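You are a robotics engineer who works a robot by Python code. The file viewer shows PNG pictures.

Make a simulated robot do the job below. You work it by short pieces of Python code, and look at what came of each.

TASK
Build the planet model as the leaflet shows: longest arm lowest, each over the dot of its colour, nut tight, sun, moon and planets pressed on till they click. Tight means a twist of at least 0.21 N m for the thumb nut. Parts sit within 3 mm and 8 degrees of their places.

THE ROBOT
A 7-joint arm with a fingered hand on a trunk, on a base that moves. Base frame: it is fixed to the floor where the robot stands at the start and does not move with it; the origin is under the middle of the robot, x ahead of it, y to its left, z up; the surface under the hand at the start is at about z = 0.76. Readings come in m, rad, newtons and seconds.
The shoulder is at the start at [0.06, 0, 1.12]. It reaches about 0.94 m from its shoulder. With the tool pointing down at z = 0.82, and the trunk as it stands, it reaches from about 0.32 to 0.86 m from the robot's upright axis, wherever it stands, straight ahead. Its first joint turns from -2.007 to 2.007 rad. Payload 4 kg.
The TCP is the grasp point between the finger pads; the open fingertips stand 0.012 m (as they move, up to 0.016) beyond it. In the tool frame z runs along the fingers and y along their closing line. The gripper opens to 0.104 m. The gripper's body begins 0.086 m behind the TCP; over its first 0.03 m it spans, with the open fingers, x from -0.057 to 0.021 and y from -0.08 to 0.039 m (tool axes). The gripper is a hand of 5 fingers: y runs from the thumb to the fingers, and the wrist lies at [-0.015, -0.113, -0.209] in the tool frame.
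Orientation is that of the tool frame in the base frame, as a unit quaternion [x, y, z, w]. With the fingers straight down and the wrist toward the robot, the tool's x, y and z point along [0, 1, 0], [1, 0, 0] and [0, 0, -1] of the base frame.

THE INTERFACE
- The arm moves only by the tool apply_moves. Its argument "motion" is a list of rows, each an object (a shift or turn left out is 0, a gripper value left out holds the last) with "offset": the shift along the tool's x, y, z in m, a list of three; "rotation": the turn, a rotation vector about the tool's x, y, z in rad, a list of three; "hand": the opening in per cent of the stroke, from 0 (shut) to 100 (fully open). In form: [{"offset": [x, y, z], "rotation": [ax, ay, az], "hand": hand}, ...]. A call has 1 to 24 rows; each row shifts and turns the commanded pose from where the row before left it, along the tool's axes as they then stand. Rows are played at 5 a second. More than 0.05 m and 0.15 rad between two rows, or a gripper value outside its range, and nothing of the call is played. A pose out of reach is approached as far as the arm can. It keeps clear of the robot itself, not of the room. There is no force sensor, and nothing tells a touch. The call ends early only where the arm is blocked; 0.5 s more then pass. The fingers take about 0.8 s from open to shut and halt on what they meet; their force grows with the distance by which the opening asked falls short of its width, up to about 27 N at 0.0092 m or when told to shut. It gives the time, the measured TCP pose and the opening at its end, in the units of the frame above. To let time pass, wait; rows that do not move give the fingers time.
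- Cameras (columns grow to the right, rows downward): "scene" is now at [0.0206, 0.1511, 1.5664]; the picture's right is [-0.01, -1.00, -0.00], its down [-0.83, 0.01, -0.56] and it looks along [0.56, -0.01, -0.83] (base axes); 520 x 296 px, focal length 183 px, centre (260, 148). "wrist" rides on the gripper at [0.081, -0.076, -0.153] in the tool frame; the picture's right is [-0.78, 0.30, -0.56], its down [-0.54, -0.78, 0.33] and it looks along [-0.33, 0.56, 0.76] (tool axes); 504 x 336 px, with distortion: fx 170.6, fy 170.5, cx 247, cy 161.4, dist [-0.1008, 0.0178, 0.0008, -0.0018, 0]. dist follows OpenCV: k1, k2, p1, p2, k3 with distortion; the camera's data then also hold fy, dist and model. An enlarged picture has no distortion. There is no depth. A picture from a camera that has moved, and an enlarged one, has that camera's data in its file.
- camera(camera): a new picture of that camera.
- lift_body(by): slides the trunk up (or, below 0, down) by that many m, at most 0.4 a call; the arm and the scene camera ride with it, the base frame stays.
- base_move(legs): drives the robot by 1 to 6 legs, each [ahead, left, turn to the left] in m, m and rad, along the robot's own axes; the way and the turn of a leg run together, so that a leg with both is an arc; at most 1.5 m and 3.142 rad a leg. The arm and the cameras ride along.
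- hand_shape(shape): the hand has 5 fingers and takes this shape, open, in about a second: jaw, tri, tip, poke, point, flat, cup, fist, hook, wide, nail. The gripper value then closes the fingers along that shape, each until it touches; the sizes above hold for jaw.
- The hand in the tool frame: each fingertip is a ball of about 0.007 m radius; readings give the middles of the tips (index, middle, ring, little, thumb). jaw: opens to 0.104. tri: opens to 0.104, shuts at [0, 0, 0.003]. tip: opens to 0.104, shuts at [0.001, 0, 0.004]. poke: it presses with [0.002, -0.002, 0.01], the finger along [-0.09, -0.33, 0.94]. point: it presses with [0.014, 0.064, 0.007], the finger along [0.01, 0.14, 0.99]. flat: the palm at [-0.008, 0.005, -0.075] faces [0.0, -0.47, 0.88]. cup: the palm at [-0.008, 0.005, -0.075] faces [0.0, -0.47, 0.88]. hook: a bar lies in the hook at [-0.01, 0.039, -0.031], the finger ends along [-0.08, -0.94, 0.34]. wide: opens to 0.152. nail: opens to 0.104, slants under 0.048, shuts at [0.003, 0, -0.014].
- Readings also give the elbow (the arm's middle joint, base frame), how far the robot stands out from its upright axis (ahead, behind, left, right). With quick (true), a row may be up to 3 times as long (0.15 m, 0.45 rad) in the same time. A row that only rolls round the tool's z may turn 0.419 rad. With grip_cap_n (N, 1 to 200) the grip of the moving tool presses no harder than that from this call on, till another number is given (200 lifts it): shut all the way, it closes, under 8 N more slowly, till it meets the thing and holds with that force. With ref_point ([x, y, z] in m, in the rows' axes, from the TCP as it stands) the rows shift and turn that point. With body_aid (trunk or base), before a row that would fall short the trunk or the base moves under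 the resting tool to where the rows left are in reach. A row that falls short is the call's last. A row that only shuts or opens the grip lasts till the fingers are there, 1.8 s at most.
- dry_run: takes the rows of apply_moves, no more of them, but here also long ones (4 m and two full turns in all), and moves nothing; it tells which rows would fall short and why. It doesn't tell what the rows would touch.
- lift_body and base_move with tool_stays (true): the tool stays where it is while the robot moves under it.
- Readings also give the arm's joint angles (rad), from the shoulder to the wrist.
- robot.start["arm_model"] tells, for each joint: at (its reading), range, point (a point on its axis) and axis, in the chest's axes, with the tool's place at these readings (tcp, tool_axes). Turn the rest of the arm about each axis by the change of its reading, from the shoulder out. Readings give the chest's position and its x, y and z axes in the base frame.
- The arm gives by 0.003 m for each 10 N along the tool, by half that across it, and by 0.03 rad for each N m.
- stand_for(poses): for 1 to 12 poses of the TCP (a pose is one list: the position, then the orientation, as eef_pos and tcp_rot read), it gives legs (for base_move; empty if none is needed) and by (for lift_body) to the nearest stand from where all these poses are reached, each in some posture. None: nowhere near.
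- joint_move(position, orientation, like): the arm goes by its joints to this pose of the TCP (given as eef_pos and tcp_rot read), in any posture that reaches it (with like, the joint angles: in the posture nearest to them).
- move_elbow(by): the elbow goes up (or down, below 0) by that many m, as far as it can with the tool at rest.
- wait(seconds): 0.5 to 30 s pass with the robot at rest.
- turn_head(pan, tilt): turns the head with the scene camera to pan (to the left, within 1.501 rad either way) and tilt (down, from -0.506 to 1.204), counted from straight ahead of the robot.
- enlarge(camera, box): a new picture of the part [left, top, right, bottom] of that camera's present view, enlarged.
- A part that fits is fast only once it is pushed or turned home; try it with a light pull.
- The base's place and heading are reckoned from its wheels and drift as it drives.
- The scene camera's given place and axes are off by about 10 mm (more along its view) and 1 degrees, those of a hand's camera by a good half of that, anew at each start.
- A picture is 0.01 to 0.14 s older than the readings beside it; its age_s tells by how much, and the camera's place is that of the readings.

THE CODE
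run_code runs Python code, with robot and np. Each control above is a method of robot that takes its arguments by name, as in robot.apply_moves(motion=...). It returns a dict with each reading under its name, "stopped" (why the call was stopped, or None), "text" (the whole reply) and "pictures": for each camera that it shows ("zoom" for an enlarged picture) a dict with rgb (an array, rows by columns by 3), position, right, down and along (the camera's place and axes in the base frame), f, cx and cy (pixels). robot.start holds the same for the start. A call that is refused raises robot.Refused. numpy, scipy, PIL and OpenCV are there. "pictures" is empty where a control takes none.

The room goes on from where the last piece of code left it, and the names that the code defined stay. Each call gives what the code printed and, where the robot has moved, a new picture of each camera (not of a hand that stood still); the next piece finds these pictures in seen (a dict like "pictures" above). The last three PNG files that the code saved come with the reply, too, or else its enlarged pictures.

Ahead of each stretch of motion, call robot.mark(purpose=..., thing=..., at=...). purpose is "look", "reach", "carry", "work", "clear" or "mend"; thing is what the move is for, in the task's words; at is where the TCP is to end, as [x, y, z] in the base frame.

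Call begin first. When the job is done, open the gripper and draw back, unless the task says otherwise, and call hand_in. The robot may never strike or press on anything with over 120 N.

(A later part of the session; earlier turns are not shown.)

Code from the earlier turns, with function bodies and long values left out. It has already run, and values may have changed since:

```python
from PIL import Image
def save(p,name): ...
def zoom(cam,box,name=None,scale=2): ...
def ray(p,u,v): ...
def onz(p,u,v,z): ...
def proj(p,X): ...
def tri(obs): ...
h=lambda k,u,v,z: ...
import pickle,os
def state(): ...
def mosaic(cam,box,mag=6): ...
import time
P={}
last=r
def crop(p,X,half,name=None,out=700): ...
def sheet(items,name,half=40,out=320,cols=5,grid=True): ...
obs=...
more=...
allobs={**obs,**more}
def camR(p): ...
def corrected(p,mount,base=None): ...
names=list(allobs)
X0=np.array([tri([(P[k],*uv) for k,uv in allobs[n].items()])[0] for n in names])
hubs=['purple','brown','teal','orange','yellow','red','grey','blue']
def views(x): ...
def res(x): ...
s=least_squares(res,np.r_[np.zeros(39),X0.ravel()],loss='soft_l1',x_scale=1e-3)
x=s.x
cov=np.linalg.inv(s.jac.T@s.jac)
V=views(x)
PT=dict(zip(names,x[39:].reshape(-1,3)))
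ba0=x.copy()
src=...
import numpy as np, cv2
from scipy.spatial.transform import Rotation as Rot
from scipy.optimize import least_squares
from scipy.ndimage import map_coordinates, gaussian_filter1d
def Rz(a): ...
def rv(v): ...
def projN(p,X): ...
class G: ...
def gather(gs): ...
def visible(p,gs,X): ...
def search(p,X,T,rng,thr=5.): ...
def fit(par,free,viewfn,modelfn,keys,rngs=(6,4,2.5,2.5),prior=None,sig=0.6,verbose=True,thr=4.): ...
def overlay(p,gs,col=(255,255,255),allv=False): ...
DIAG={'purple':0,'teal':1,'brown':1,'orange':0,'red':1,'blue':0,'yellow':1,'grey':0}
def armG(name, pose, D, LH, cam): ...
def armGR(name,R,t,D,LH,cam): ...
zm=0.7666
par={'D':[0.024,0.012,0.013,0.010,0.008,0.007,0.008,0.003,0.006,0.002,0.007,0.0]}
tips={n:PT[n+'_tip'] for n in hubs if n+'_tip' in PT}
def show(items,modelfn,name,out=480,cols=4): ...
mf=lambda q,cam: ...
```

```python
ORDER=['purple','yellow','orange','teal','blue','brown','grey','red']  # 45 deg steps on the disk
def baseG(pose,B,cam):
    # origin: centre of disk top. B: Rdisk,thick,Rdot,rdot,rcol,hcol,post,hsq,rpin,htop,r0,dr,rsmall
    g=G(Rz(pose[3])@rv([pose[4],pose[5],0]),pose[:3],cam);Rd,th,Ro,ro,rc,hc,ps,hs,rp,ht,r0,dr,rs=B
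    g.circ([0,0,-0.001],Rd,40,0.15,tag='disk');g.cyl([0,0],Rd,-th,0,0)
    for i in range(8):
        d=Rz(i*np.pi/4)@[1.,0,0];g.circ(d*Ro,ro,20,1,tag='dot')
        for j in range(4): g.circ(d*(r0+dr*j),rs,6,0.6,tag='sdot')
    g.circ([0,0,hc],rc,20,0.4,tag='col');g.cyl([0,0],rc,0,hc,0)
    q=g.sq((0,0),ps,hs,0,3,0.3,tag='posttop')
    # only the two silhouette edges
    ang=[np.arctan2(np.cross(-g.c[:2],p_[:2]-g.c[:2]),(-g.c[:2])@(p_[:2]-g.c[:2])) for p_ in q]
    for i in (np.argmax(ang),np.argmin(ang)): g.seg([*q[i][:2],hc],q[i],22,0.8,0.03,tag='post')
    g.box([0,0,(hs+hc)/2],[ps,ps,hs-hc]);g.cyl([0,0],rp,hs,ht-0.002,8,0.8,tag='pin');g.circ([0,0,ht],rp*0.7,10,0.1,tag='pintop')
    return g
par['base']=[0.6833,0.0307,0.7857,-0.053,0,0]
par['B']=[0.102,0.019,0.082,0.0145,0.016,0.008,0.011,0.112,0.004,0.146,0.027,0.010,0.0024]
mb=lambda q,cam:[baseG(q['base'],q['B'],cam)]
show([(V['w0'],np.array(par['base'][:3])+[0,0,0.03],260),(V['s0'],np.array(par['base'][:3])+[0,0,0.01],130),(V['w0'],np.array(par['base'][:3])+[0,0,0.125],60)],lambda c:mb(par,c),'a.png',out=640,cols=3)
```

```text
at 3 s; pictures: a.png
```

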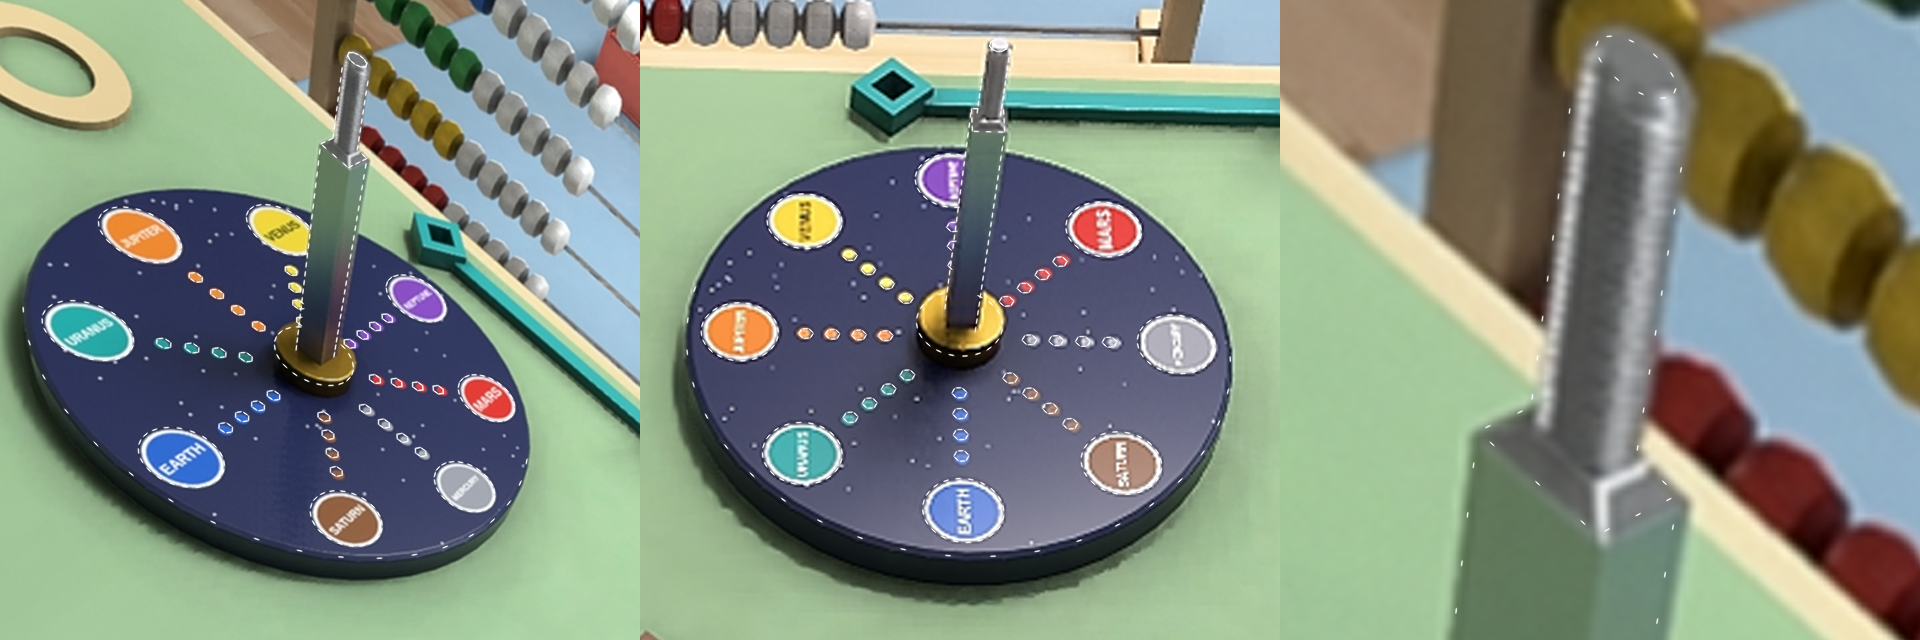

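```python
pl={'Uranus':((129,705),(366,750),24),'Mars':((201,712),(434,755),14),'Venus':((266,713),(503,755),16),'Saturn':((331,711),(574,753),25),'Mercury':((403,721),(639,762),11),'Neptune':((469,719),(711,759),21),'Earth':((538,724),(780,763),17),'Jupiter':((606,720),(855,759),30),'moon':((697,735),(937,771),9),'sun':((810,725),(1067,759),39)}
for n,(a,b,rpx) in pl.items():
    X,e=tri([(V['s0'],*a),(V['s1'],*b)]); dep=(X-V['s0']['position'])@V['s0']['along']
    par[n]=[*X,rpx*dep/V['s0']['f']*0.97]; print(n,np.array(par[n]),np.round(e,4))
def ballG(b,cam):
    g=G(np.eye(3),b[:3],cam); g.sph([0,0,0],b[3],36); return g
def nutG(pose,N,cam):
    g=G(Rz(pose[3])@rv([pose[4],pose[5],0]),pose[:3],cam); R,h,ri=N
    g.circ([0,0,h],R-0.0003,24,0.7);g.circ([0,0,0],R,24,0.4);g.circ([0,0,h],ri,12,1);g.cyl([0,0],R-0.0003,0,h,3,0.5); return g
def ringG(pose,N,cam):
    g=G(Rz(pose[3])@rv([pose[4],pose[5],0]),pose[:3],cam); R,h,ri=N
    g.circ([0,0,h],R,40,1);g.circ([0,0,h],ri,30,1)
    a=np.arange(40)*2*np.pi/40; d=np.c_[np.cos(a),np.sin(a),0*a]; face=d[:,:2]@g.c[:2]/np.linalg.norm(g.c[:2])
    g.circ([0,0,0],R,40,0.6);g.W[-1]=0.6*(face>0.5);g.circ([0,0,0],ri,40,0.6);g.W[-1]=0.6*(face<-0.5)
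    return g
par['nut']=[*PT['nut'][:2],zm,0,0,0];par['N']=[0.015,0.012,0.0045]
par['ring']=[*PT['ring'][:2],zm,0,0,0];par['RG']=[0.031,0.004,0.018]
par['ms']=ba0[0:6];par['mw']=ba0[6:12];par['b0']=ba0[12:15]
for i,k in enumerate(['s0','w0','s1','w1']): par['e'+k]=ba0[15+6*i:21+6*i]
par['LHblue'][2]=0.122;par['LHblue'][3]=0.055
def polymask(p,polys):
    m=np.zeros(p['rgb'].shape[:2],np.uint8)
    for q in polys: cv2.fillPoly(m,[np.int32(q)],1)
    return m>0
hm=[[(1420,590),(1300,610),(1210,645),(1140,700),(1150,740),(1190,768),(1240,790),(1420,820)],[(1420,800),(1250,830),(1165,930),(1125,1010),(1055,1035),(1000,1120),(1010,1175),(1140,1150),(1420,1040)]]
P['w0']['mask']=polymask(P['w0'],hm);P['w1']['mask']=polymask(P['w1'],hm)
P['s1']['mask']=polymask(P['s1'],[[(1600,330),(1300,290),(1240,262),(1160,275),(1120,305),(1040,325),(960,312),(900,320),(838,380),(850,408),(915,415),(900,555),(940,555),(985,425),(1050,440),(1200,460),(1600,630)],[(600,60),(690,485),(405,680),(398,300)]])
def vf0(q,k): return corrected(P[k],(q['ms'] if k[0]=='s' else q['mw'])+q['e'+k],q['b0'] if k[1]=='0' else None)
def mf0(q,k,cam):
    return [armG(n,[*q[n][:2],q['zm'][0],*q[n][3:]],q['D'],q['LH'+n],cam) for n in hubs]+[baseG(q['base'],q['B'],cam),nutG([*q['nut'][:2],q['zm'][0],0,0,0],q['N'],cam),ringG([*q['ring'][:2],q['zm'][0],0,0,0],q['RG'],cam)]+[ballG(q[n],cam) for n in pl]
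par['zm']=[zm]
free={'D':[.002]*11+[0],'B':.003,'N':.003,'RG':.003,'zm':.005,'base':[.01,.01,.01,.05,0,0],'nut':[.01,.01,0,0,0,0],'ring':[.01,.01,0,0,0,0],'ms':[.005]*6,'mw':[.004]*6,'b0':.005}
for n in hubs: free[n]=[.01,.01,0,.05,0,0]; free['LH'+n]=.003
for n in pl: free[n]=.004
for k in ['s0','w0','s1','w1']: free['e'+k]=[.0007]*3+[.001]*3
t=time.time()
par=fit(par,free,vf0,mf0,['s0','w0','s1','w1'],rngs=(4,2.5,2))
print(time.time()-t)
```

```text
Uranus [0.3361 0.5831 0.7997 0.0171] [0.0002 0.0002]
Mars [0.3339 0.5327 0.7914 0.0101] [0.0006 0.0006]
Venus [0.3308 0.4825 0.7955 0.0114] [0.0006 0.0006]
Saturn [0.3281 0.4319 0.8031 0.0177] [0.0002 0.0002]
Mercury [0.3251 0.382  0.7901 0.0079] [0.0002 0.0002]
Neptune [0.3227 0.3315 0.7981 0.0149] [0.0001 0.0001]
Earth [0.3191 0.2811 0.7959 0.012 ] [0.0001 0.0001]
Jupiter [0.317  0.2305 0.8058 0.021 ] [0.0004 0.0004]
moon [0.3121 0.1651 0.7892 0.0064] [0.0003 0.0003]
sun [0.3086 0.0844 0.8143 0.0269] [0.0002 0.0002]
n {'s0': 2215, 'w0': 1363, 's1': 1516, 'w1': 1049} med|r| 0.18
  D [0.024  0.0127 0.0128 0.0096 0.0076 0.008  0.0078 0.0032 0.0057 0.0018
 0.0075 0.    ] sd [0.0001 0.0001 0.0002 0.0001 0.0002 0.0001 0.0002 0.     0.     0.0001
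 0.0004]
  B [0.1007 0.019  0.0822 0.0142 0.016  0.0114 0.0121 0.1127 0.0039 0.147
 0.028  0.0101 0.0025] sd [0.0008 0.003  0.0003 0.0001 0.0003 0.0006 0.0001 0.0007 0.0001 0.0015
 0.0002 0.0001 0.0001]
  N [0.0147 0.0117 0.0044] sd [0.0001 0.0004 0.0001]
  RG [0.0323 0.0044 0.0187] sd [0.0001 0.0002 0.0001]
  zm [0.7668] sd [0.0012]
  base [ 0.6837  0.03    0.785  -0.0549  0.      0.    ] sd [0.0017 0.0016 0.0012 0.0026]
  nut [0.3949 0.2192 0.7666 0.     0.     0.    ] sd [0.0011 0.0012]
  ring [0.7506 0.2014 0.7666 0.     0.     0.    ] sd [0.0017 0.0015]
  ms [-0.0032  0.0165  0.0015  0.0081 -0.0066  0.0007] sd [0.0017 0.0014 0.0026 0.0009 0.0016 0.0022]
  mw [ 0.0026 -0.0016  0.0002 -0.0023 -0.0066  0.0032] sd [0.0013 0.0013 0.0014 0.0015 0.0012 0.002 ]
  b0 [ 0.0015  0.001  -0.0002] sd [0.0013 0.0015 0.001 ]
  purple [ 0.5422  0.2909  0.7666 -0.0486  0.      0.    ] sd [0.0012 0.0012 0.0026]
  LHpurple [0.1865 0.1208] sd [0.0006 0.0005]
  brown [ 0.5374  0.1491  0.7666 -3.1307  0.      0.    ] sd [0.0013 0.0013 0.0028]
  LHbrown [0.1463 0.0947] sd [0.0005 0.0005]
  teal [ 0.8247  0.0452  0.7666 -1.6275  0.      0.    ] sd [0.0019 0.0018 0.0031]
  LHteal [0.1664 0.1078] sd [0.0005 0.0004]
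  orange [ 0.8023 -0.1686  0.7666 -1.6288  0.      0.    ] sd [0.0021 0.0022 0.0041]
  LHorange [0.1261 0.0815] sd [0.0005 0.0004]
  yellow [ 0.7459 -0.2388  0.7666 -2.4761  0.      0.    ] sd [0.0022 0.0022 0.0068]
  LHyellow [0.0698 0.0424] sd [0.0004 0.0006]
  red [ 0.4809 -0.302   0.7666 -0.2154  0.      0.    ] sd [0.002  0.0022 0.0035]
  LHred [0.1058 0.0681] sd [0.0005 0.0006]
  grey [ 0.2771 -0.0469  0.7666  1.0466  0.      0.    ] sd [0.0015 0.0016 0.0029]
  LHgrey [0.0524 0.0286] sd [0.0002 0.0003]
  blue [0.7736 0.5897 0.7666 3.0659 0.     0.    ] sd [0.0018 0.0017 0.0032]
  LHblue [0.0878 0.0552 0.1221 0.0552] sd [0.0004 0.0003 0.0005 0.0004]
  Uranus [0.3362 0.5832 0.7994 0.0157] sd [0.0013 0.0014 0.0012 0.0001]
  Mars [0.3333 0.533  0.7924 0.0094] sd [0.0012 0.0013 0.0012 0.0001]
  Venus [0.3306 0.4825 0.7947 0.0114] sd [0.0012 0.0012 0.0012 0.0001]
  Saturn [0.3279 0.4323 0.8018 0.0179] sd [0.0011 0.0012 0.0012 0.0001]
  Mercury [0.325  0.3817 0.7909 0.008 ] sd [0.0011 0.0011 0.0012 0.0001]
  Neptune [0.322  0.3315 0.7979 0.0149] sd [0.0011 0.0011 0.0012 0.0001]
  Earth [0.3193 0.2812 0.7949 0.012 ] sd [0.0011 0.0011 0.0012 0.0001]
  Jupiter [0.317  0.2304 0.8065 0.021 ] sd [0.0011 0.0011 0.0012 0.0001]
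  moon [0.3128 0.1652 0.79   0.007 ] sd [0.0012 0.0012 0.0012 0.0001]
  sun [0.3083 0.0845 0.8136 0.028 ] sd [0.0013 0.0013 0.0012 0.0001]
  es0 [ 0.0001  0.     -0.0002 -0.0001 -0.     -0.    ] sd [0.0006 0.0006 0.0006 0.0007 0.0008 0.0008]
  ew0 [-0.0003 -0.      0.0005 -0.0001  0.      0.0002] sd [0.0006 0.0006 0.0005 0.0008 0.0008 0.0008]
  es1 [-0.0001  0.      0.0003  0.0001 -0.      0.0001] sd [0.0006 0.0006 0.0006 0.0007 0.0008 0.0008]
  ew1 [ 0.0004 -0.     -0.0005  0.     -0.0002 -0.0001] sd [0.0006 0.0006 0.0005 0.0008 0.0008 0.0008]
171.54033517837524
at 3 s; pictures: none, as the robot has not moved
```

```python
pickle.dump(par,open('par0.pkl','wb'))
V={k:vf0(par,k) for k in ['s0','w0','s1','w1']}
for nm,uv in [('near edge',(300,818)),('near edge',(900,847)),('near edge',(1300,858)),('left edge',(100,540)),('left edge',(200,300)),('right edge',(1420,650)),('right edge',(1345,460)),('far',(600,229))]:
    print(nm,onz(V['s0'],*uv,0.762))
for nm,a,b in [('leaf top far',(436,24),(604,66)),('leaf top near',(304,437),(683,483)),('leaf bot near',(219,629),(407,675))]:
    print(nm,tri([(V['s0'],*a),(V['s1'],*b)]))
s0raw=corrected(robot.start['pictures']['scene'],par['ms'],par['b0']); s1raw=corrected(seen['scene'],par['ms'])
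a=crop(s0raw,(215,230),50,out=700); b=crop(s1raw,(270,230),50,out=700)
Image.fromarray(np.hstack([a['rgb'],b['rgb']])).save('a.png')
P['s1b']=mosaic('scene',[235,190,400,296],mag=5); save(P['s1b'],'b.png')
```

```text
near edge [0.2631 0.4546 0.762 ]
near edge [0.2371 0.0209 0.762 ]
near edge [ 0.226  -0.2614  0.762 ]
left edge [0.5031 0.673  0.762 ]
left edge [0.7829 0.6585 0.762 ]
right edge [ 0.3859 -0.4071  0.762 ]
right edge [ 0.571  -0.4106  0.762 ]
far [0.8782 0.2644 0.762 ]
leaf top far (array([0.8256, 0.3721, 1.0325]), [0.00016270404843521496, 0.00016270404843523627])
leaf top near (array([0.4035, 0.396 , 1.0321]), [0.0019048882891048874, 0.0019048882891049984])
leaf bot near (array([0.4126, 0.5469, 0.7698]), [0.0005151672667681232, 0.000515167266767979])
at 3 s; pictures: a.png, b.png
```

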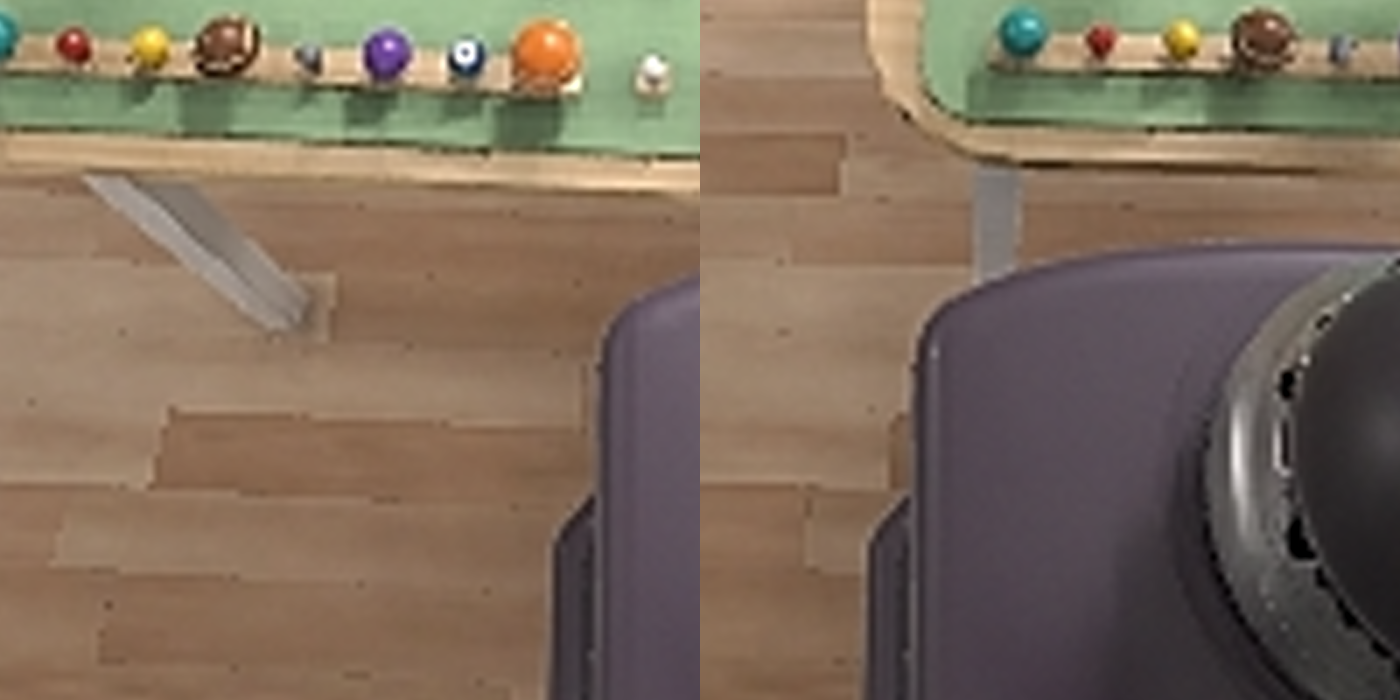

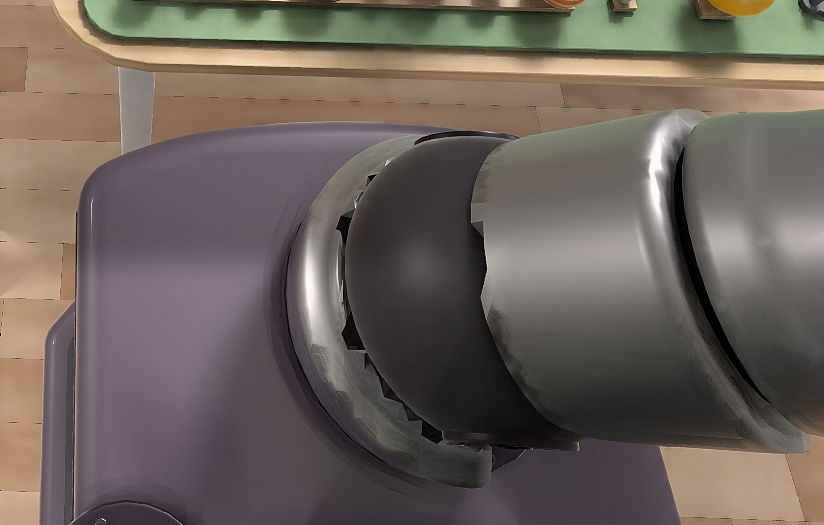

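```python
AM=robot.start['arm_model'];Q0=np.array(AM['at']);QR=np.array(AM['range']);PJ=np.array(AM['point']);AX=np.array(AM['axis']);AX/=np.linalg.norm(AX,axis=1,keepdims=True)
TA=np.array(AM['tool_axes']).T; U_,_,V_=np.linalg.svd(TA);TA=U_@V_
def fk(q,full=False):
    R=np.eye(3);t=np.zeros(3);pts=[];axs=[]
    for i in range(7):
        p=R@PJ[i]+t;a=R@AX[i];pts.append(p);axs.append(a)
        Ri=rv(a*(q[i]-Q0[i]));R=Ri@R;t=Ri@(t-p)+p
    X=R@AM['tcp']+t
    return (X,R@TA,np.array(pts),np.array(axs)) if full else (X,R@TA)
def Rpsi(psi):
    y=np.array([np.cos(psi),np.sin(psi),0]);z=np.array([0,0,-1.]);return np.array([np.cross(y,z),y,z]).T
def tochest(X,R,st):
    B=Rz(st[2]); return B.T@(np.array(X)-[st[0],st[1],st[3]]),B.T@R
def ik(X,R,st,q,it=60,centre=0.15):
    X,R=tochest(X,R,st);q=np.array(q,float);mid=QR.mean(1);half=(QR[:,1]-QR[:,0])/2
    for k in range(it):
        x,r,pts,axs=fk(q,True);e=np.r_[X-x,0.3*Rot.from_matrix(R@r.T).as_rotvec()]
        J=np.vstack([np.cross(axs,x-pts).T,0.3*axs.T]);Ji=J.T@np.linalg.inv(J@J.T+1e-4*np.eye(6))
        u=(q-mid)/half;g=-centre*u**7*(k<it-8)
        dq=Ji@e+(np.eye(7)-Ji@J)@g;dq*=min(1,0.3/max(abs(dq).max(),1e-9));q=np.clip(q+dq,QR[:,0],QR[:,1])
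    x,r=fk(q);return q,np.linalg.norm(np.r_[X-x,0.3*Rot.from_matrix(R@r.T).as_rotvec()])
def track(poses,st,q,step=0.2):
    out=[];X0,p0=poses[0]
    q,e=ik(X0,Rpsi(p0),st,q);out.append((q,e))
    for X1,p1 in poses[1:]:
        n=int(max(abs(p1-p0)/step,np.linalg.norm(np.array(X1)-X0)/0.06))+1;em=0
        for u in np.linspace(0,1,n+1)[1:]:
            q,e=ik(np.array(X0)*(1-u)+np.array(X1)*u,Rpsi(p0*(1-u)+p1*u),st,q,it=20);em=max(em,e)
        out.append((q,em));X0,p0=X1,p1
    return out
d2r=np.pi/180
zt=0.778
seq=[('home',[0.44,0.24,1.0],0),('purple pick',[0.582,0.289,zt],87),('purple top',[0.724,0.028,0.95],87),('purple place',[0.724,0.028,0.808],87),
('teal pick',[0.821,-0.015,zt],-3),('teal top',[0.644,0.075,0.95],-138),('teal place',[0.644,0.075,0.82],-138),('brown pick',[0.497,0.149,zt],-89),('brown top',[0.654,0.003,0.95],-48),('brown place',[0.654,0.003,0.834],-48),
('orange pick',[0.80,-0.209,zt],-3),('orange top',[0.686,0.07,0.95],-183),('orange place',[0.686,0.07,0.847],-183),('red pick',[0.515,-0.31,zt],78),('red place',[0.707,0.004,0.86],42)]
for st in [(0.05,0.15,-0.055,1.12),(0.05,0.0,-0.055,1.05),(0.06,0.12,-0.055,1.12)]:
    print(st)
    o=track([(np.array(a[1]),a[2]*d2r) for a in seq],st,Q0)
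    for a,(q,e) in zip(seq,o): print('  %-13s'%a[0],np.round(q,2),'%.3f'%e)
```

```text
(0.05, 0.15, -0.055, 1.12)
  home          [ 1.16 -0.16  1.5   2.42 -0.34  0.12  0.66] 0.000
  purple pick   [ 1.95 -0.31  2.06  2.2  -1.6  -2.01 -0.07] 0.654
  purple top    [ 1.95 -0.31  1.91  1.75 -1.74 -2.01  0.13] 0.710
  purple place  [ 1.95 -0.31  1.98  2.02 -1.77 -2.01 -0.48] 0.840
  teal pick     [ 1.95 -0.31  1.95  2.24 -1.37 -2.01  0.93] 0.962
  teal top      [ 1.95 -0.31  1.53  1.99 -2.08 -0.62  3.  ] 0.972
  teal place    [ 1.95 -0.31  1.71  2.06 -1.93 -0.44  3.  ] 0.603
  brown pick    [ 1.82 -0.31  2.    2.31 -1.78 -0.21  3.  ] 0.550
  brown top     [ 1.95 -0.31  1.89  1.94 -2.   -0.62  2.81] 0.395
  brown place   [ 1.95 -0.31  1.93  2.13 -1.47 -0.75  2.32] 0.524
  orange pick   [ 1.95 -0.31  2.01  1.76 -2.23 -1.46 -3.  ] 0.997
  orange top    [ 1.95 -0.31  1.86  1.46 -2.5  -2.01 -1.42] 0.831
  orange place  [ 1.95 -0.31  1.89  1.64 -2.43 -1.92 -1.59] 0.734
  red pick      [ 1.95 -0.31  2.17  2.31 -2.38 -1.03 -3.  ] 0.924
  red place     [ 1.95 -0.31  2.12  1.73 -2.24 -1.45 -3.  ] 0.899
(0.05, 0.0, -0.055, 1.05)
  home          [ 1.15 -0.15  1.93  2.09 -0.54  0.59  1.16] 0.000
  purple pick   [ 1.95 -0.31  2.2   1.9   1.68  1.46 -2.44] 0.454
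  purple top    [ 1.95 -0.31  1.9   1.56  1.52  2.01 -2.5 ] 0.596
  purple place  [ 1.95 -0.31  1.96  1.82  1.55  2.01 -2.89] 0.691
  teal pick     [ 1.95 -0.31  1.88  2.05  1.86  2.01 -1.75] 0.867
  teal top      [ 1.95 -0.31  2.01  1.3   0.41  1.76  1.93] 0.758
  teal place    [ 1.95 -0.31  2.07  1.5   0.52  1.52  1.91] 0.467
  brown pick    [ 1.95 -0.31  2.52  1.88 -0.1   0.88  2.16] 0.415
  brown top     [ 1.95 -0.31  2.04  1.73  0.31  0.63  0.68] 0.237
  brown place   [ 1.95 -0.31  2.09  1.89  0.74  0.43  0.35] 0.333
  orange pick   [ 1.95 -0.31  1.9   2.2   1.67  2.01 -2.32] 0.937
  orange top    [ 1.95 -0.31  1.94  1.22  0.83  2.01  2.42] 0.931
  orange place  [ 1.95 -0.31  1.95  1.43  0.79  2.01  2.13] 0.607
  red pick      [ 1.95 -0.31  1.92  2.1   0.62  1.85 -3.  ] 0.936
  red place     [ 1.95 -0.31  1.86  1.97  1.63  2.01 -2.29] 0.696
(0.06, 0.12, -0.055, 1.12)
  home          [ 1.08 -0.21  1.54  2.41 -0.42  0.16  0.86] 0.000
  purple pick   [ 1.95 -0.31  2.07  2.2  -1.56 -2.01 -0.01] 0.642
  purple top    [ 1.95 -0.31  1.91  1.75 -1.73 -2.01  0.18] 0.683
  purple place  [ 1.95 -0.31  1.98  2.02 -1.75 -2.01 -0.39] 0.811
  teal pick     [ 1.95 -0.31  1.94  2.24 -1.35 -2.01  0.99] 0.942
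  teal top      [ 1.95 -0.31  1.52  2.03 -2.06 -0.61  3.  ] 0.945
  teal place    [ 1.95 -0.31  1.7   2.09 -1.93 -0.43  3.  ] 0.589
  brown pick    [ 1.69 -0.31  1.98  2.33 -1.78 -0.23  3.  ] 0.544
  brown top     [ 1.95 -0.31  1.92  1.94 -2.1  -0.56  2.96] 0.356
  brown place   [ 1.95 -0.31  1.97  2.12 -1.5  -0.64  2.42] 0.483
  orange pick   [ 1.95 -0.31  2.02  1.77 -2.26 -1.4  -3.  ] 1.177
  orange top    [ 1.95 -0.31  1.87  1.46 -2.48 -2.01 -1.3 ] 0.807
  orange place  [ 1.95 -0.31  1.91  1.64 -2.41 -1.91 -1.46] 0.701
  red pick      [ 1.95 -0.31  2.17  2.32 -2.36 -1.03 -3.  ] 0.905
  red place     [ 1.95 -0.31  2.13  1.73 -2.22 -1.44 -3.  ] 0.881
at 3 s; pictures: none, as the robot has not moved
```

```python
xz,Rz0,pz,az=fk(np.zeros(7),True)
print(xz,'\n',Rz0,'\n',pz,'\n',az)
```

```text
[0.094  0.016  0.9355] 
 [[-0.     -0.799   0.6013]
 [ 1.      0.0003  0.0005]
 [-0.0006  0.6013  0.799 ]] 
 [[ 0.0594  0.0005 -0.0999]
 [ 0.0594  0.0005  0.0001]
 [ 0.0593  0.0006  0.1051]
 [ 0.0592  0.0007  0.3501]
 [ 0.0591  0.0007  0.4621]
 [ 0.0589  0.0008  0.7001]
 [ 0.0589  0.0009  0.7701]] 
 [[ 0.0006 -0.0005 -1.    ]
 [-0.0001  1.     -0.0004]
 [-0.0005  0.0004  1.    ]
 [-0.      1.     -0.0005]
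 [-0.0006  0.0005  1.    ]
 [-0.      1.     -0.0005]
 [-0.0007  0.0005  1.    ]]
at 3 s; pictures: none, as the robot has not moved
```

```python
SH=np.array([0.0594,0.0005,0.0]);WT=Rz0.T@(pz[5]-xz)
print(WT)
def Ry(a): c,s=np.cos(a),np.sin(a); return np.array([[c,0,s],[0,1,0],[-s,0,c]])
def aik(X,R,st,phi):
    X,R=tochest(X,R,st);W=X+R@WT-SH;D=np.linalg.norm(W)
    if D>0.6995: return None
    u=W/D;up=np.array([0,0,1.])-u*u[2];up/=np.linalg.norm(up);rt=np.cross(u,up)
    E=W/2+np.sqrt(0.35**2-D*D/4)*(np.cos(phi)*up+np.sin(phi)*rt)   # phi>0: elbow to the right
    q1=-np.arctan2(E[1],E[0]);q2=np.arccos(E[2]/0.35);R2=Rz(-q1)@Ry(q2);f=R2.T@(W-E)/0.35
    q3=np.arctan2(f[1],f[0]);q4=np.arccos(np.clip(f[2],-1,1));M=(R2@Rz(q3)@Ry(q4)).T@R@Rz0.T
    q6=np.arccos(np.clip(M[2,2],-1,1));q5=np.arctan2(M[1,2],M[0,2]);q7=np.arctan2(M[2,1],-M[2,0])
    return np.array([q1,q2,q3,q4,q5,q6,q7]),E+SH
def margin(q): return np.minimum(q-QR[:,0],QR[:,1]-q).min()
def best(X,R,st):
    o=[(ph,aik(X,R,st,ph*d2r)) for ph in range(-80,81,10)]
    if o[0][1] is None: return None
    ok=[ph for ph,a in o if margin(a[0])>0.03]
    ph,a=max(o,key=lambda z:margin(z[1][0])-0.002*abs(z[0]))
    return ph,np.round(a[0],2),round(margin(a[0]),2),(ok[0],ok[-1]) if ok else None
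print(aik(last['eef_pos'],Rpsi(-0.016),(0.002,0.46,-0.017,1.12),0.65))
for st in [(0.05,0.17,-0.055,1.12),(0.055,0.08,-0.055,1.10),(0.05,-0.05,-0.055,1.05)]:
    print(st)
    for a in seq: print('  %-13s'%a[0],best(a[1],Rpsi(a[2]*d2r),st))
```

```text
[-0.015  -0.1135 -0.2092]
(array([ 1.6793,  0.6715,  1.2388,  2.0436, -0.7   ,  0.36  , -0.1013]), array([ 0.0358, -0.216 ,  0.274 ]))
(0.05, 0.17, -0.055, 1.12)
  home          (10, array([ 1.38,  0.16,  1.76,  2.44, -1.31,  0.34,  1.46]), np.float64(0.22), (-80, 80))
  purple pick   (30, array([ 0.32,  1.16,  0.55,  1.55,  0.27,  0.55, -1.88]), np.float64(1.1), (-80, 80))
  purple top    (10, array([ 0.38,  1.25,  0.18,  0.54,  0.44,  1.57, -1.92]), np.float64(0.44), (-80, 80))
  purple place  (0, array([ 0.33,  1.49, -0.  ,  0.47,  0.61,  1.45, -2.06]), np.float64(0.43), (-80, 80))
  teal pick     (0, array([ 0.25,  1.37, -0.  ,  0.82,  0.46,  0.35, -0.64]), np.float64(0.79), (-80, 80))
  teal top      (-10, array([-0.15,  1.  , -0.21,  1.02, -0.27,  1.6 ,  2.41]), np.float64(0.41), (-80, 50))
  teal place    (-20, array([-0.22,  1.25, -0.36,  0.99, -0.09,  1.4 ,  2.4 ]), np.float64(0.6), (-80, 70))
  brown pick    (-30, array([-0.79,  1.07, -0.57,  1.91, -0.22,  0.5 ,  2.14]), np.float64(0.75), (-80, 80))
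  brown top     (0, array([ 0.14,  0.65,  0.  ,  1.68, -0.96,  0.46,  1.45]), np.float64(0.96), (-80, 80))
  brown place   (0, array([ 0.14,  0.9 , -0.  ,  1.66, -1.48,  0.37,  2.01]), np.float64(0.99), (-80, 80))
  orange pick   None
  orange top    (0, array([ 0.07,  1.43, -0.  ,  0.17, -0.05,  2.19,  3.05]), np.float64(-0.18), None)
  orange place  (0, array([ 0.07,  1.62,  0.  ,  0.09, -0.05,  2.08,  3.06]), np.float64(-0.07), None)
  red pick      None
  red place     (0, array([ 0.39,  1.07,  0.  ,  1.18,  0.86,  0.82, -1.76]), np.float64(1.14), (-80, 80))
(0.055, 0.08, -0.055, 1.1)
  home          (0, array([-0.66,  0.01,  0.  ,  2.32, -0.96,  0.43,  1.42]), np.float64(0.33), (-80, 80))
  purple pick   (30, array([ 0.14,  1.13,  0.57,  1.55,  0.29,  0.47, -1.72]), np.float64(1.1), (-80, 80))
  purple top    (20, array([ 0.36,  1.1 ,  0.39,  0.81,  0.29,  1.38, -1.8 ]), np.float64(0.63), (-80, 80))
  purple place  (10, array([ 0.27,  1.31,  0.18,  0.8 ,  0.48,  1.23, -1.99]), np.float64(0.76), (-80, 80))
  teal pick     (0, array([ 0.11,  1.25, -0.  ,  1.02,  0.29,  0.25, -0.38]), np.float64(0.98), (-80, 80))
  teal top      (-10, array([-0.3 ,  0.98, -0.21,  1.01, -0.2 ,  1.69,  2.51]), np.float64(0.32), (-80, 50))
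  teal place    (-20, array([-0.37,  1.22, -0.37,  1.  , -0.02,  1.49,  2.5 ]), np.float64(0.5), (-80, 40))
  brown pick    (-30, array([-1.  ,  1.04, -0.59,  1.84, -0.08,  0.7 ,  2.15]), np.float64(0.82), (-80, 30))
  brown top     (-10, array([-0.29,  0.6 , -0.31,  1.72, -0.67,  0.49,  1.4 ]), np.float64(0.91), (-80, 80))
  brown place   (0, array([-0.06,  0.83, -0.  ,  1.72, -1.34,  0.48,  2.04]), np.float64(0.93), (-80, 80))
  orange pick   (0, array([ 0.42,  1.38,  0.  ,  0.74,  0.55,  0.49, -0.84]), np.float64(0.7), (-80, 80))
  orange top    (0, array([-0.06,  1.3 , -0.  ,  0.37,  0.04,  2.12, -3.08]), np.float64(-0.11), None)
  orange place  (30, array([ 0.04,  1.47,  0.53,  0.38, -0.44,  1.98, -2.98]), np.float64(0.02), None)
  red pick      (10, array([ 0.92,  1.36,  0.18,  0.79,  0.31,  1.44, -2.37]), np.float64(0.57), (-80, 80))
  red place     (0, array([ 0.25,  0.95,  0.  ,  1.36,  0.93,  0.7 , -1.73]), np.float64(1.26), (-80, 80))
(0.05, -0.05, -0.055, 1.05)
  home          (30, array([ 0.15,  0.48,  1.37,  1.97, -1.25,  1.11,  1.71]), np.float64(0.68), (-10, 80))
  purple pick   (10, array([-0.36,  1.  ,  0.21,  1.4 ,  0.77,  0.59, -1.74]), np.float64(1.26), (-80, 80))
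  purple top    (20, array([ 0.17,  0.99,  0.41,  0.87,  0.31,  1.29, -1.6 ]), np.float64(0.72), (-80, 80))
  purple place  (10, array([ 0.08,  1.17,  0.19,  0.93,  0.53,  1.12, -1.83]), np.float64(0.89), (-80, 80))
  teal pick     (0, array([-0.1 ,  1.14, -0.  ,  1.07, -0.21,  0.29,  0.28]), np.float64(1.04), (-80, 80))
  teal top      (0, array([-0.39,  1.04,  0.  ,  0.72, -0.25,  1.97,  2.72]), np.float64(0.03), (-30, 0))
  teal place    (-10, array([-0.47,  1.21, -0.19,  0.79, -0.09,  1.74,  2.71]), np.float64(0.27), (-80, 30))
  brown pick    (-30, array([-1.19,  1.02, -0.62,  1.59,  0.02,  1.06,  2.2 ]), np.float64(0.76), (-80, 40))
  brown top     (-30, array([-0.92,  0.71, -0.85,  1.6 , -0.08,  0.69,  1.13]), np.float64(1.02), (-80, 80))
  brown place   (0, array([-0.33,  0.76,  0.  ,  1.65, -1.01,  0.69,  1.91]), np.float64(1.01), (-80, 80))
  orange pick   (0, array([ 0.22,  1.14, -0.  ,  1.07,  0.43,  0.33, -0.59]), np.float64(1.03), (-80, 80))
  orange top    None
  orange place  None
  red pick      (30, array([ 1.05,  1.11,  0.59,  1.35,  0.03,  1.12, -2.11]), np.float64(0.89), (-70, 80))
  red place     (30, array([ 0.43,  0.93,  0.67,  1.45, -0.09,  0.44, -0.82]), np.float64(1.21), (-80, 80))
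at 3 s; pictures: none, as the robot has not moved
```

```python
def toolpose(r): return np.array(r['eef_pos']),Rot.from_quat(r['tcp_rot']).as_matrix()
for r,k in((robot.start,'w0'),(last,'w1')):
    X,R=toolpose(r);p=P[k];print(R.T@(p['position']-X),'\n',R.T@camR(p))
P['f1']=mosaic('wrist',[205,115,330,275],mag=6)
X,R=toolpose(last)
def tipsG(r,cam,rad=0.007):
    X,R=toolpose(r);g=G(R,X,cam)
    for t in r['fingertips']: g.sph(t,rad,24)
    g.sol=[];return [g]
v=corrected(P['f1'],par['mw'])
show([(v,X+R@[-0.012,0.058,-0.005],130),(v,X+R@last['fingertips'][4],110)],lambda c:tipsG(last,c),'a.png',out=800,cols=2)
print(onz(V['w1'],575,1415,0.3),onz(V['w1'],575,1415,0.4))
```

```text
[ 0.0812 -0.0781 -0.1545] 
 [[-0.775  -0.5371 -0.333 ]
 [ 0.2991 -0.7759  0.5555]
 [-0.5568  0.3309  0.7619]]
[ 0.0839 -0.0758 -0.1536] 
 [[-0.7756 -0.5342 -0.3364]
 [ 0.2951 -0.7779  0.5548]
 [-0.558   0.3311  0.7609]]
[0.1171 0.2218 0.3   ] [0.1468 0.2336 0.4   ]
at 3 s; pictures: a.png
```

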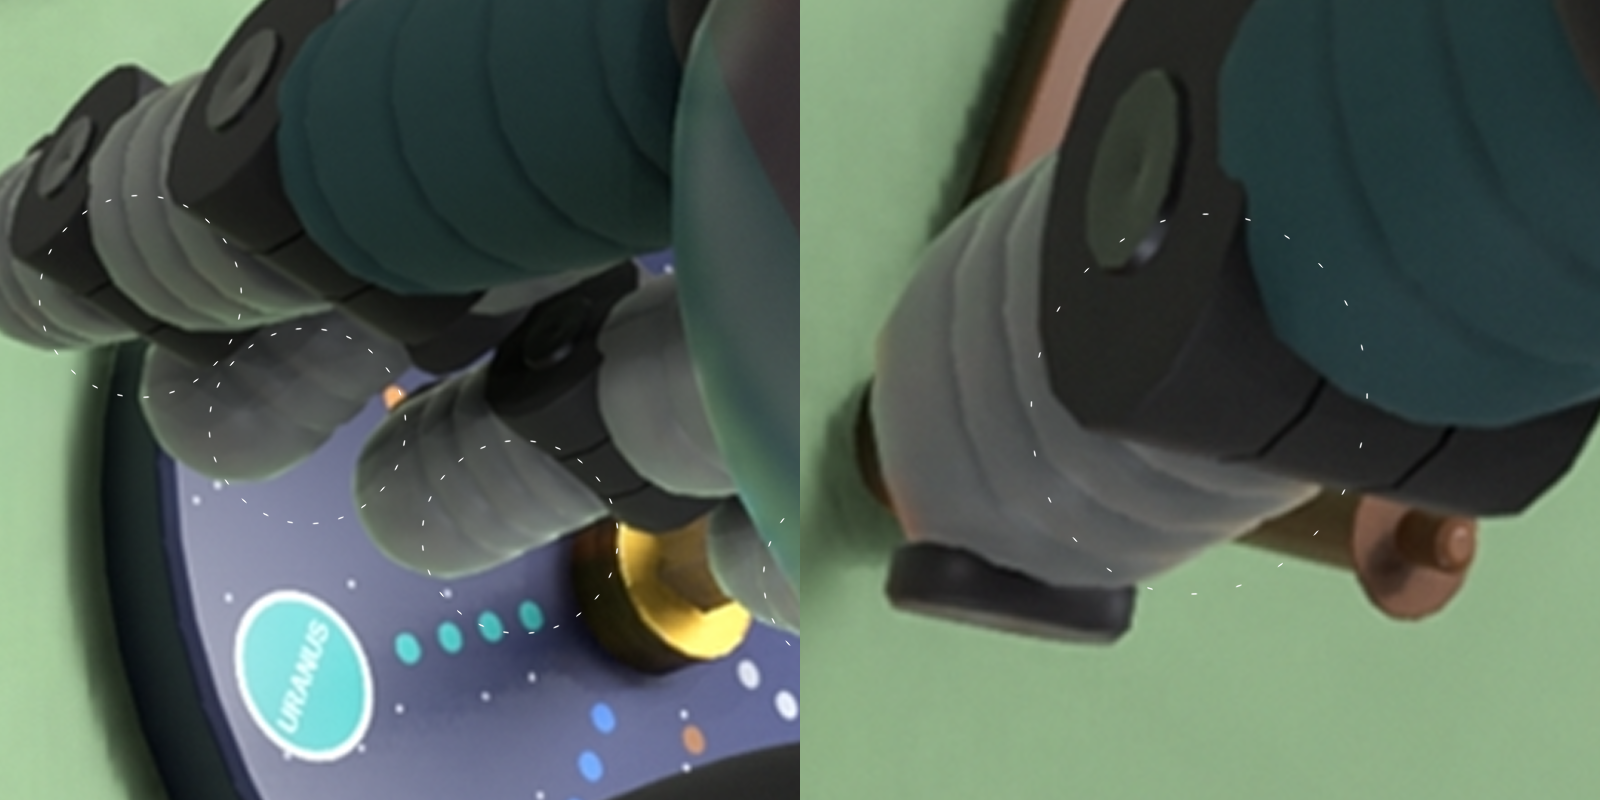

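```python
for a,b in(('s0','w0'),('s1','w1')):
    Rs=camR(P[a]);print(Rs.T@(P[b]['position']-P[a]['position']),Rot.from_matrix(Rs.T@camR(P[b])).as_rotvec())
X0t=np.array(AM['tcp'])+[0,0,1.12]
CT=TA.T@(P['w0']['position']-X0t);CR=TA.T@camR(P['w0']);print(CT,'\n',CR)
def tool_of(p):
    R=camR(p)@CR.T; return p['position']-R@CT,R
X,R=tool_of(P['w1']);print(X,Rot.from_matrix(R).as_quat())
def tipsG(p,tips,cam,rad=0.007):
    X,R=tool_of(p);g=G(R,X,cam)
    for t in tips: g.sph(t,rad,24)
    g.sol=[];return [g]
v=corrected(P['f1'],par['mw'])
show([(v,X+R@[-0.006,0.058,-0.005],150),(v,X+R@last['fingertips'][4],110)],lambda c:tipsG(P['f1'],last['fingertips'],c),'a.png',out=800,cols=2)
v=V['s0'];X,R=tool_of(P['w0'])
show([(v,X+R@[-0.0,0.0,-0.03],130),(V['s1'],tool_of(P['w1'])[0]+R@[0,0,-0.03],130)],lambda c:tipsG(P['w0'],last['fingertips'],c)+tipsG(P['w1'],last['fingertips'],c),'b.png',out=800,cols=2)
```

```text
[ 0.2765 -0.0579  0.5396] [-0.0662  0.3345 -0.6031]
[ 0.2758 -0.0575  0.5408] [-0.0668  0.335  -0.6028]
[ 0.0808 -0.0758 -0.1533] 
 [[-0.7766 -0.5343 -0.3338]
 [ 0.2968 -0.7777  0.5542]
 [-0.5557  0.3313  0.7626]]
[0.4427 0.2418 0.9974] [ 0.713   0.7011 -0.0004  0.0004]
at 3 s; pictures: a.png, b.png
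```

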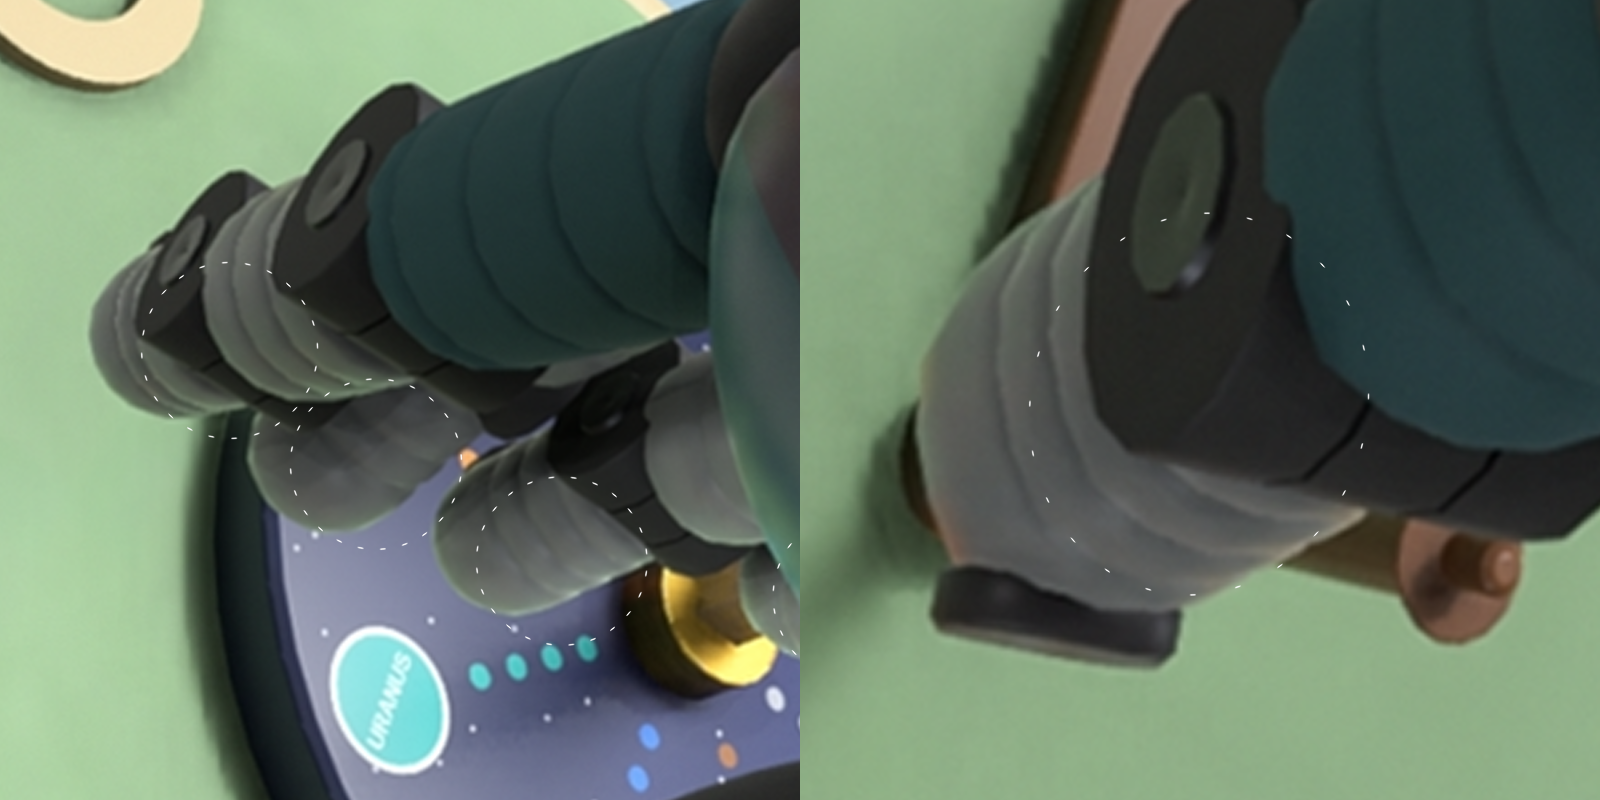

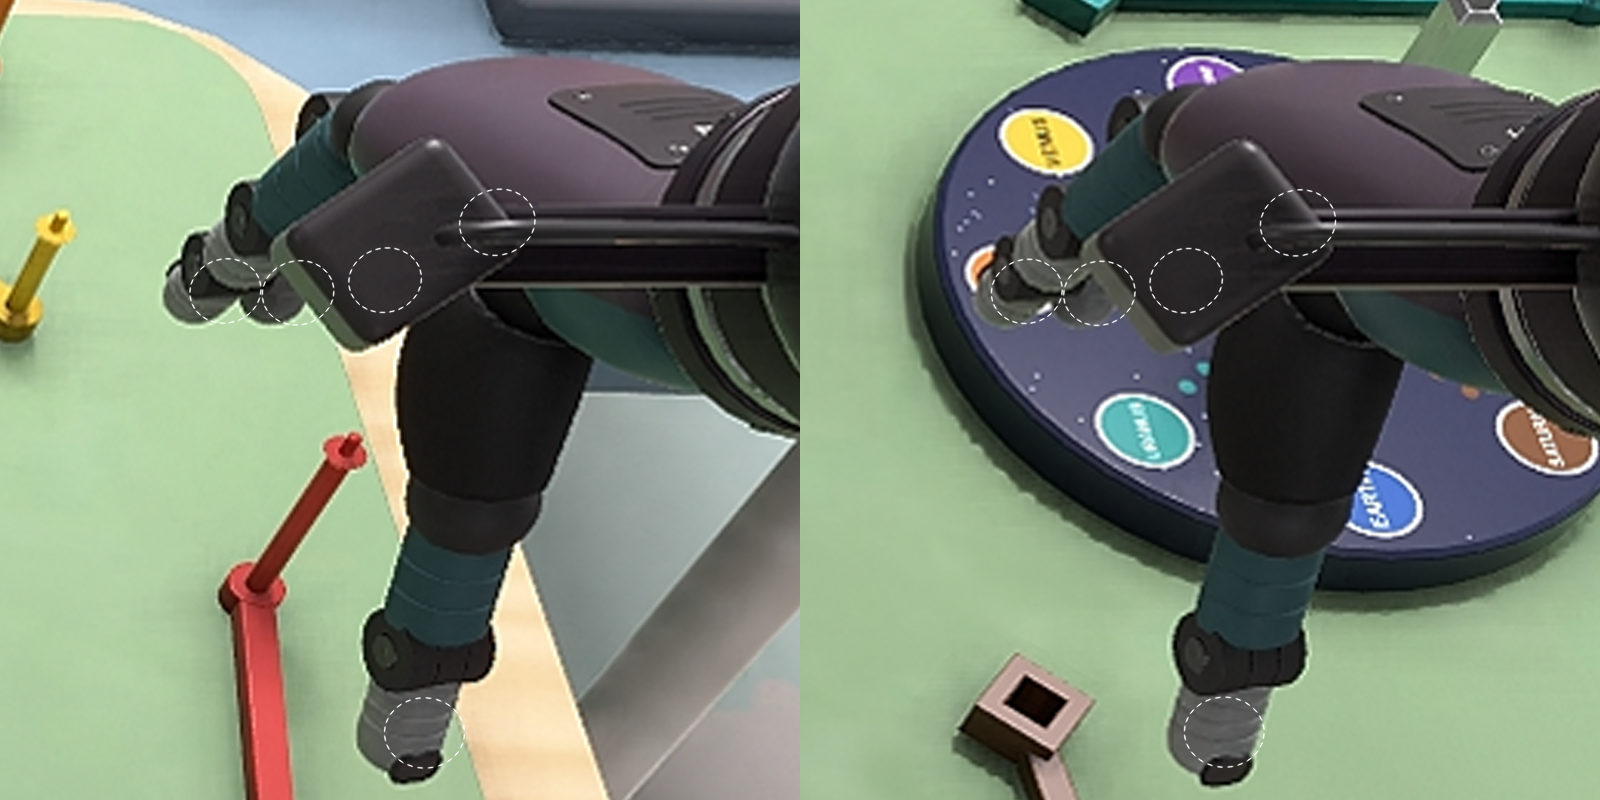

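```python
tips0=np.array(last['fingertips'])
v=corrected(P['f1'],par['mw']);X1,R1=tool_of(P['w1']);X0_,R0_=tool_of(P['w0'])
def uncrop(p,Xc,half,out,uv):
    c=proj(p,Xc); return c+(np.array(uv)-out/2)*2*half/out
fo=[('f1',0,uncrop(v,X1+R1@[-0.006,0.058,-0.005],150,800,(177,331))),('f1',1,uncrop(v,X1+R1@[-0.006,0.058,-0.005],150,800,(333,446))),('f1',2,uncrop(v,X1+R1@[-0.006,0.058,-0.005],150,800,(519,529))),('f1',4,uncrop(v,X1+R1@tips0[4],110,800,(286,420))),
('s0',4,uncrop(V['s0'],X0_+R0_@[0,0,-.03],130,800,(396,733))),('s0',0,uncrop(V['s0'],X0_+R0_@[0,0,-.03],130,800,(197,291))),
('s1',4,uncrop(V['s1'],X1+R0_@[0,0,-.03],130,800,(406,733))),('s1',0,uncrop(V['s1'],X1+R0_@[0,0,-.03],130,800,(208,294)))]
def tipres(q):
    r=[]
    for k,i,uv in fo:
        wk='w0' if k=='s0' else 'w1'
        X,R=tool_of(corrected(P[wk],q['e'+wk],q['b0'] if wk=='w0' else None))
        p=corrected(P['f1'],q['mw']+q['ew1']) if k=='f1' else vf0(q,k)
        r+=list((projN(p,X+R@tips0[i])-uv)/(3. if k=='f1' else 1.5))
    return np.array(r)
print(tipres(par).round(1))
pr=lambda q: np.r_[tipres(q),q['ms'][:3]/0.01,q['ms'][3:]/0.012,q['mw'][:3]/0.005,q['mw'][3:]/0.008,q['b0']/0.004,np.concatenate([q['e'+k]/([.0007]*3+[.001]*3) for k in ['s0','w0','s1','w1']])]
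fr=dict(free)
for k in ['ms','mw','b0','es0','ew0','es1','ew1']: fr[k]=0.05
for n in hubs: fr[n]=[.05,.05,0,.05,0,0]
for n in pl: fr[n]=.05
fr['zm']=.05;fr['base']=[.05,.05,.05,.05,0,0];fr['nut']=fr['ring']=[.05,.05,0,0,0,0]
par1=fit(par,fr,vf0,mf0,['s0','w0','s1','w1'],rngs=(2,2),prior=pr,verbose=['ms','mw','b0','zm','base','D','B','purple','teal','ew0','ew1'])
print(tipres(par1).round(1))
for uv in[(0,336),(0,290),(0,270),(60,336),(110,336)]: print(onz(corrected(seen['wrist'],par1['mw']),*uv,0.76))
print([onz(corrected(P['s1b'],par1['ms']),350,122,z) for z in (1.02,0.98)])
```

```text
[ 6.6  2.5  5.3  2.3  5.3  4.  10.4 -1.8  4.2 -1.1  4.5 -0.8  4.3 -0.4
  4.4 -0.8]
n {'s0': 2211, 'w0': 1361, 's1': 1516, 'w1': 1049} med|r| 0.18
  D [0.024  0.0128 0.0128 0.0096 0.0076 0.008  0.0078 0.0032 0.0057 0.0018
 0.0075 0.    ] sd [0.0001 0.0001 0.0002 0.0001 0.0002 0.0001 0.0002 0.     0.0001 0.0001
 0.0004]
  B [0.1005 0.019  0.0824 0.0142 0.016  0.0115 0.0121 0.1129 0.0039 0.1475
 0.0281 0.0101 0.0025] sd [0.0009 0.003  0.0003 0.0001 0.0003 0.0006 0.0001 0.0008 0.0001 0.0015
 0.0002 0.0001 0.0001]
  zm [0.7646] sd [0.0018]
  base [ 0.6858  0.0234  0.7828 -0.0576  0.      0.    ] sd [0.0017 0.0017 0.0017 0.0034]
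  ms [ 0.0006  0.0148  0.0038  0.0081 -0.0051  0.0029] sd [0.0021 0.0013 0.0026 0.0009 0.002  0.0028]
  mw [ 0.0066 -0.0002  0.0046 -0.0038 -0.0058  0.0052] sd [0.0003 0.0005 0.0009 0.0019 0.0013 0.0025]
  b0 [ 0.0002  0.0003 -0.0002] sd [0.0016 0.002  0.0009]
  purple [ 0.5448  0.285   0.7666 -0.0514  0.      0.    ] sd [0.0011 0.0008 0.0034]
  teal [ 0.827   0.0382  0.7666 -1.6302  0.      0.    ] sd [0.0021 0.0019 0.0038]
  ew0 [-0.0003 -0.      0.0005 -0.0001  0.0001  0.0002] sd [0.0006 0.0006 0.0005 0.0008 0.0008 0.0008]
  ew1 [ 0.0004 -0.0001 -0.0005  0.     -0.0002 -0.0002] sd [0.0006 0.0006 0.0005 0.0008 0.0008 0.0008]
[ 0.2 -0.7 -0.5 -0.5  0.   1.4  0.3 -0.2 -0.  -0.1  0.2 -0.1  0.1  0.6
  0.1 -0.1]
[0.2149 0.3827 0.76  ]
[0.2524 0.4196 0.76  ]
[0.2705 0.4367 0.76  ]
[0.2152 0.3259 0.76  ]
[0.221  0.2643 0.76  ]
[array([0.1515, 0.4814, 1.02  ]), array([0.1616, 0.4718, 0.98  ])]
at 3 s; pictures: none, as the robot has not moved
```

```python
par=par1; pickle.dump(par,open('par1.pkl','wb'))
robot.mark(purpose='reach',thing='purple (Neptune) arm',at=[0.585,0.283,0.777])
r=robot.base_move(legs=[[0.036,-0.405,0]],tool_stays=True)
last=r; print(r['text']); print(r['stopped'])
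print(tool_of(robot.camera(camera='wrist')['pictures']['wrist']))
```

```text
time: 7.3
eef_pos: [0.4437, 0.2348, 0.9981]
tcp_rot: [0.713, 0.702, 0.0, -0.001]
gripper_width: 0.1034
shape: jaw
fingertips: [[0.006, 0.0581, 0.0024], [-0.0107, 0.0586, 0.0039], [-0.0282, 0.0586, 0.0001], [-0.0432, 0.0571, -0.0197], [-0.0003, -0.0592, 0.0024]]
joint angles: [1.225, 0.155, 1.105, 2.342, -0.38, 0.096, 0.195]
elbow: [0.0949, 0.2189, 1.4666]
trunk travel left (down, up): [-0.7, 0.29]
robot x, y, heading: [0.019, 0.2707, -0.02]
stands out: [0.504, 0.276, 0.276, 0.276]
chest position: [0.0174, 0.2706, 1.1201]
chest axes: [[0.9999, -0.0165, -0.0006], [0.0165, 0.9999, -0.0005], [0.0006, 0.0005, 1.0]]
head pan, tilt: [-0.014, 0.976]
cut short: leg 1
None
(array([0.4441, 0.2368, 0.9982]), array([[ 0.0163,  0.9999, -0.0001],
       [ 0.9999, -0.0163, -0.0021],
       [-0.0021, -0.    , -1.    ]]))
at 7 s; pictures: scene, wrist
```

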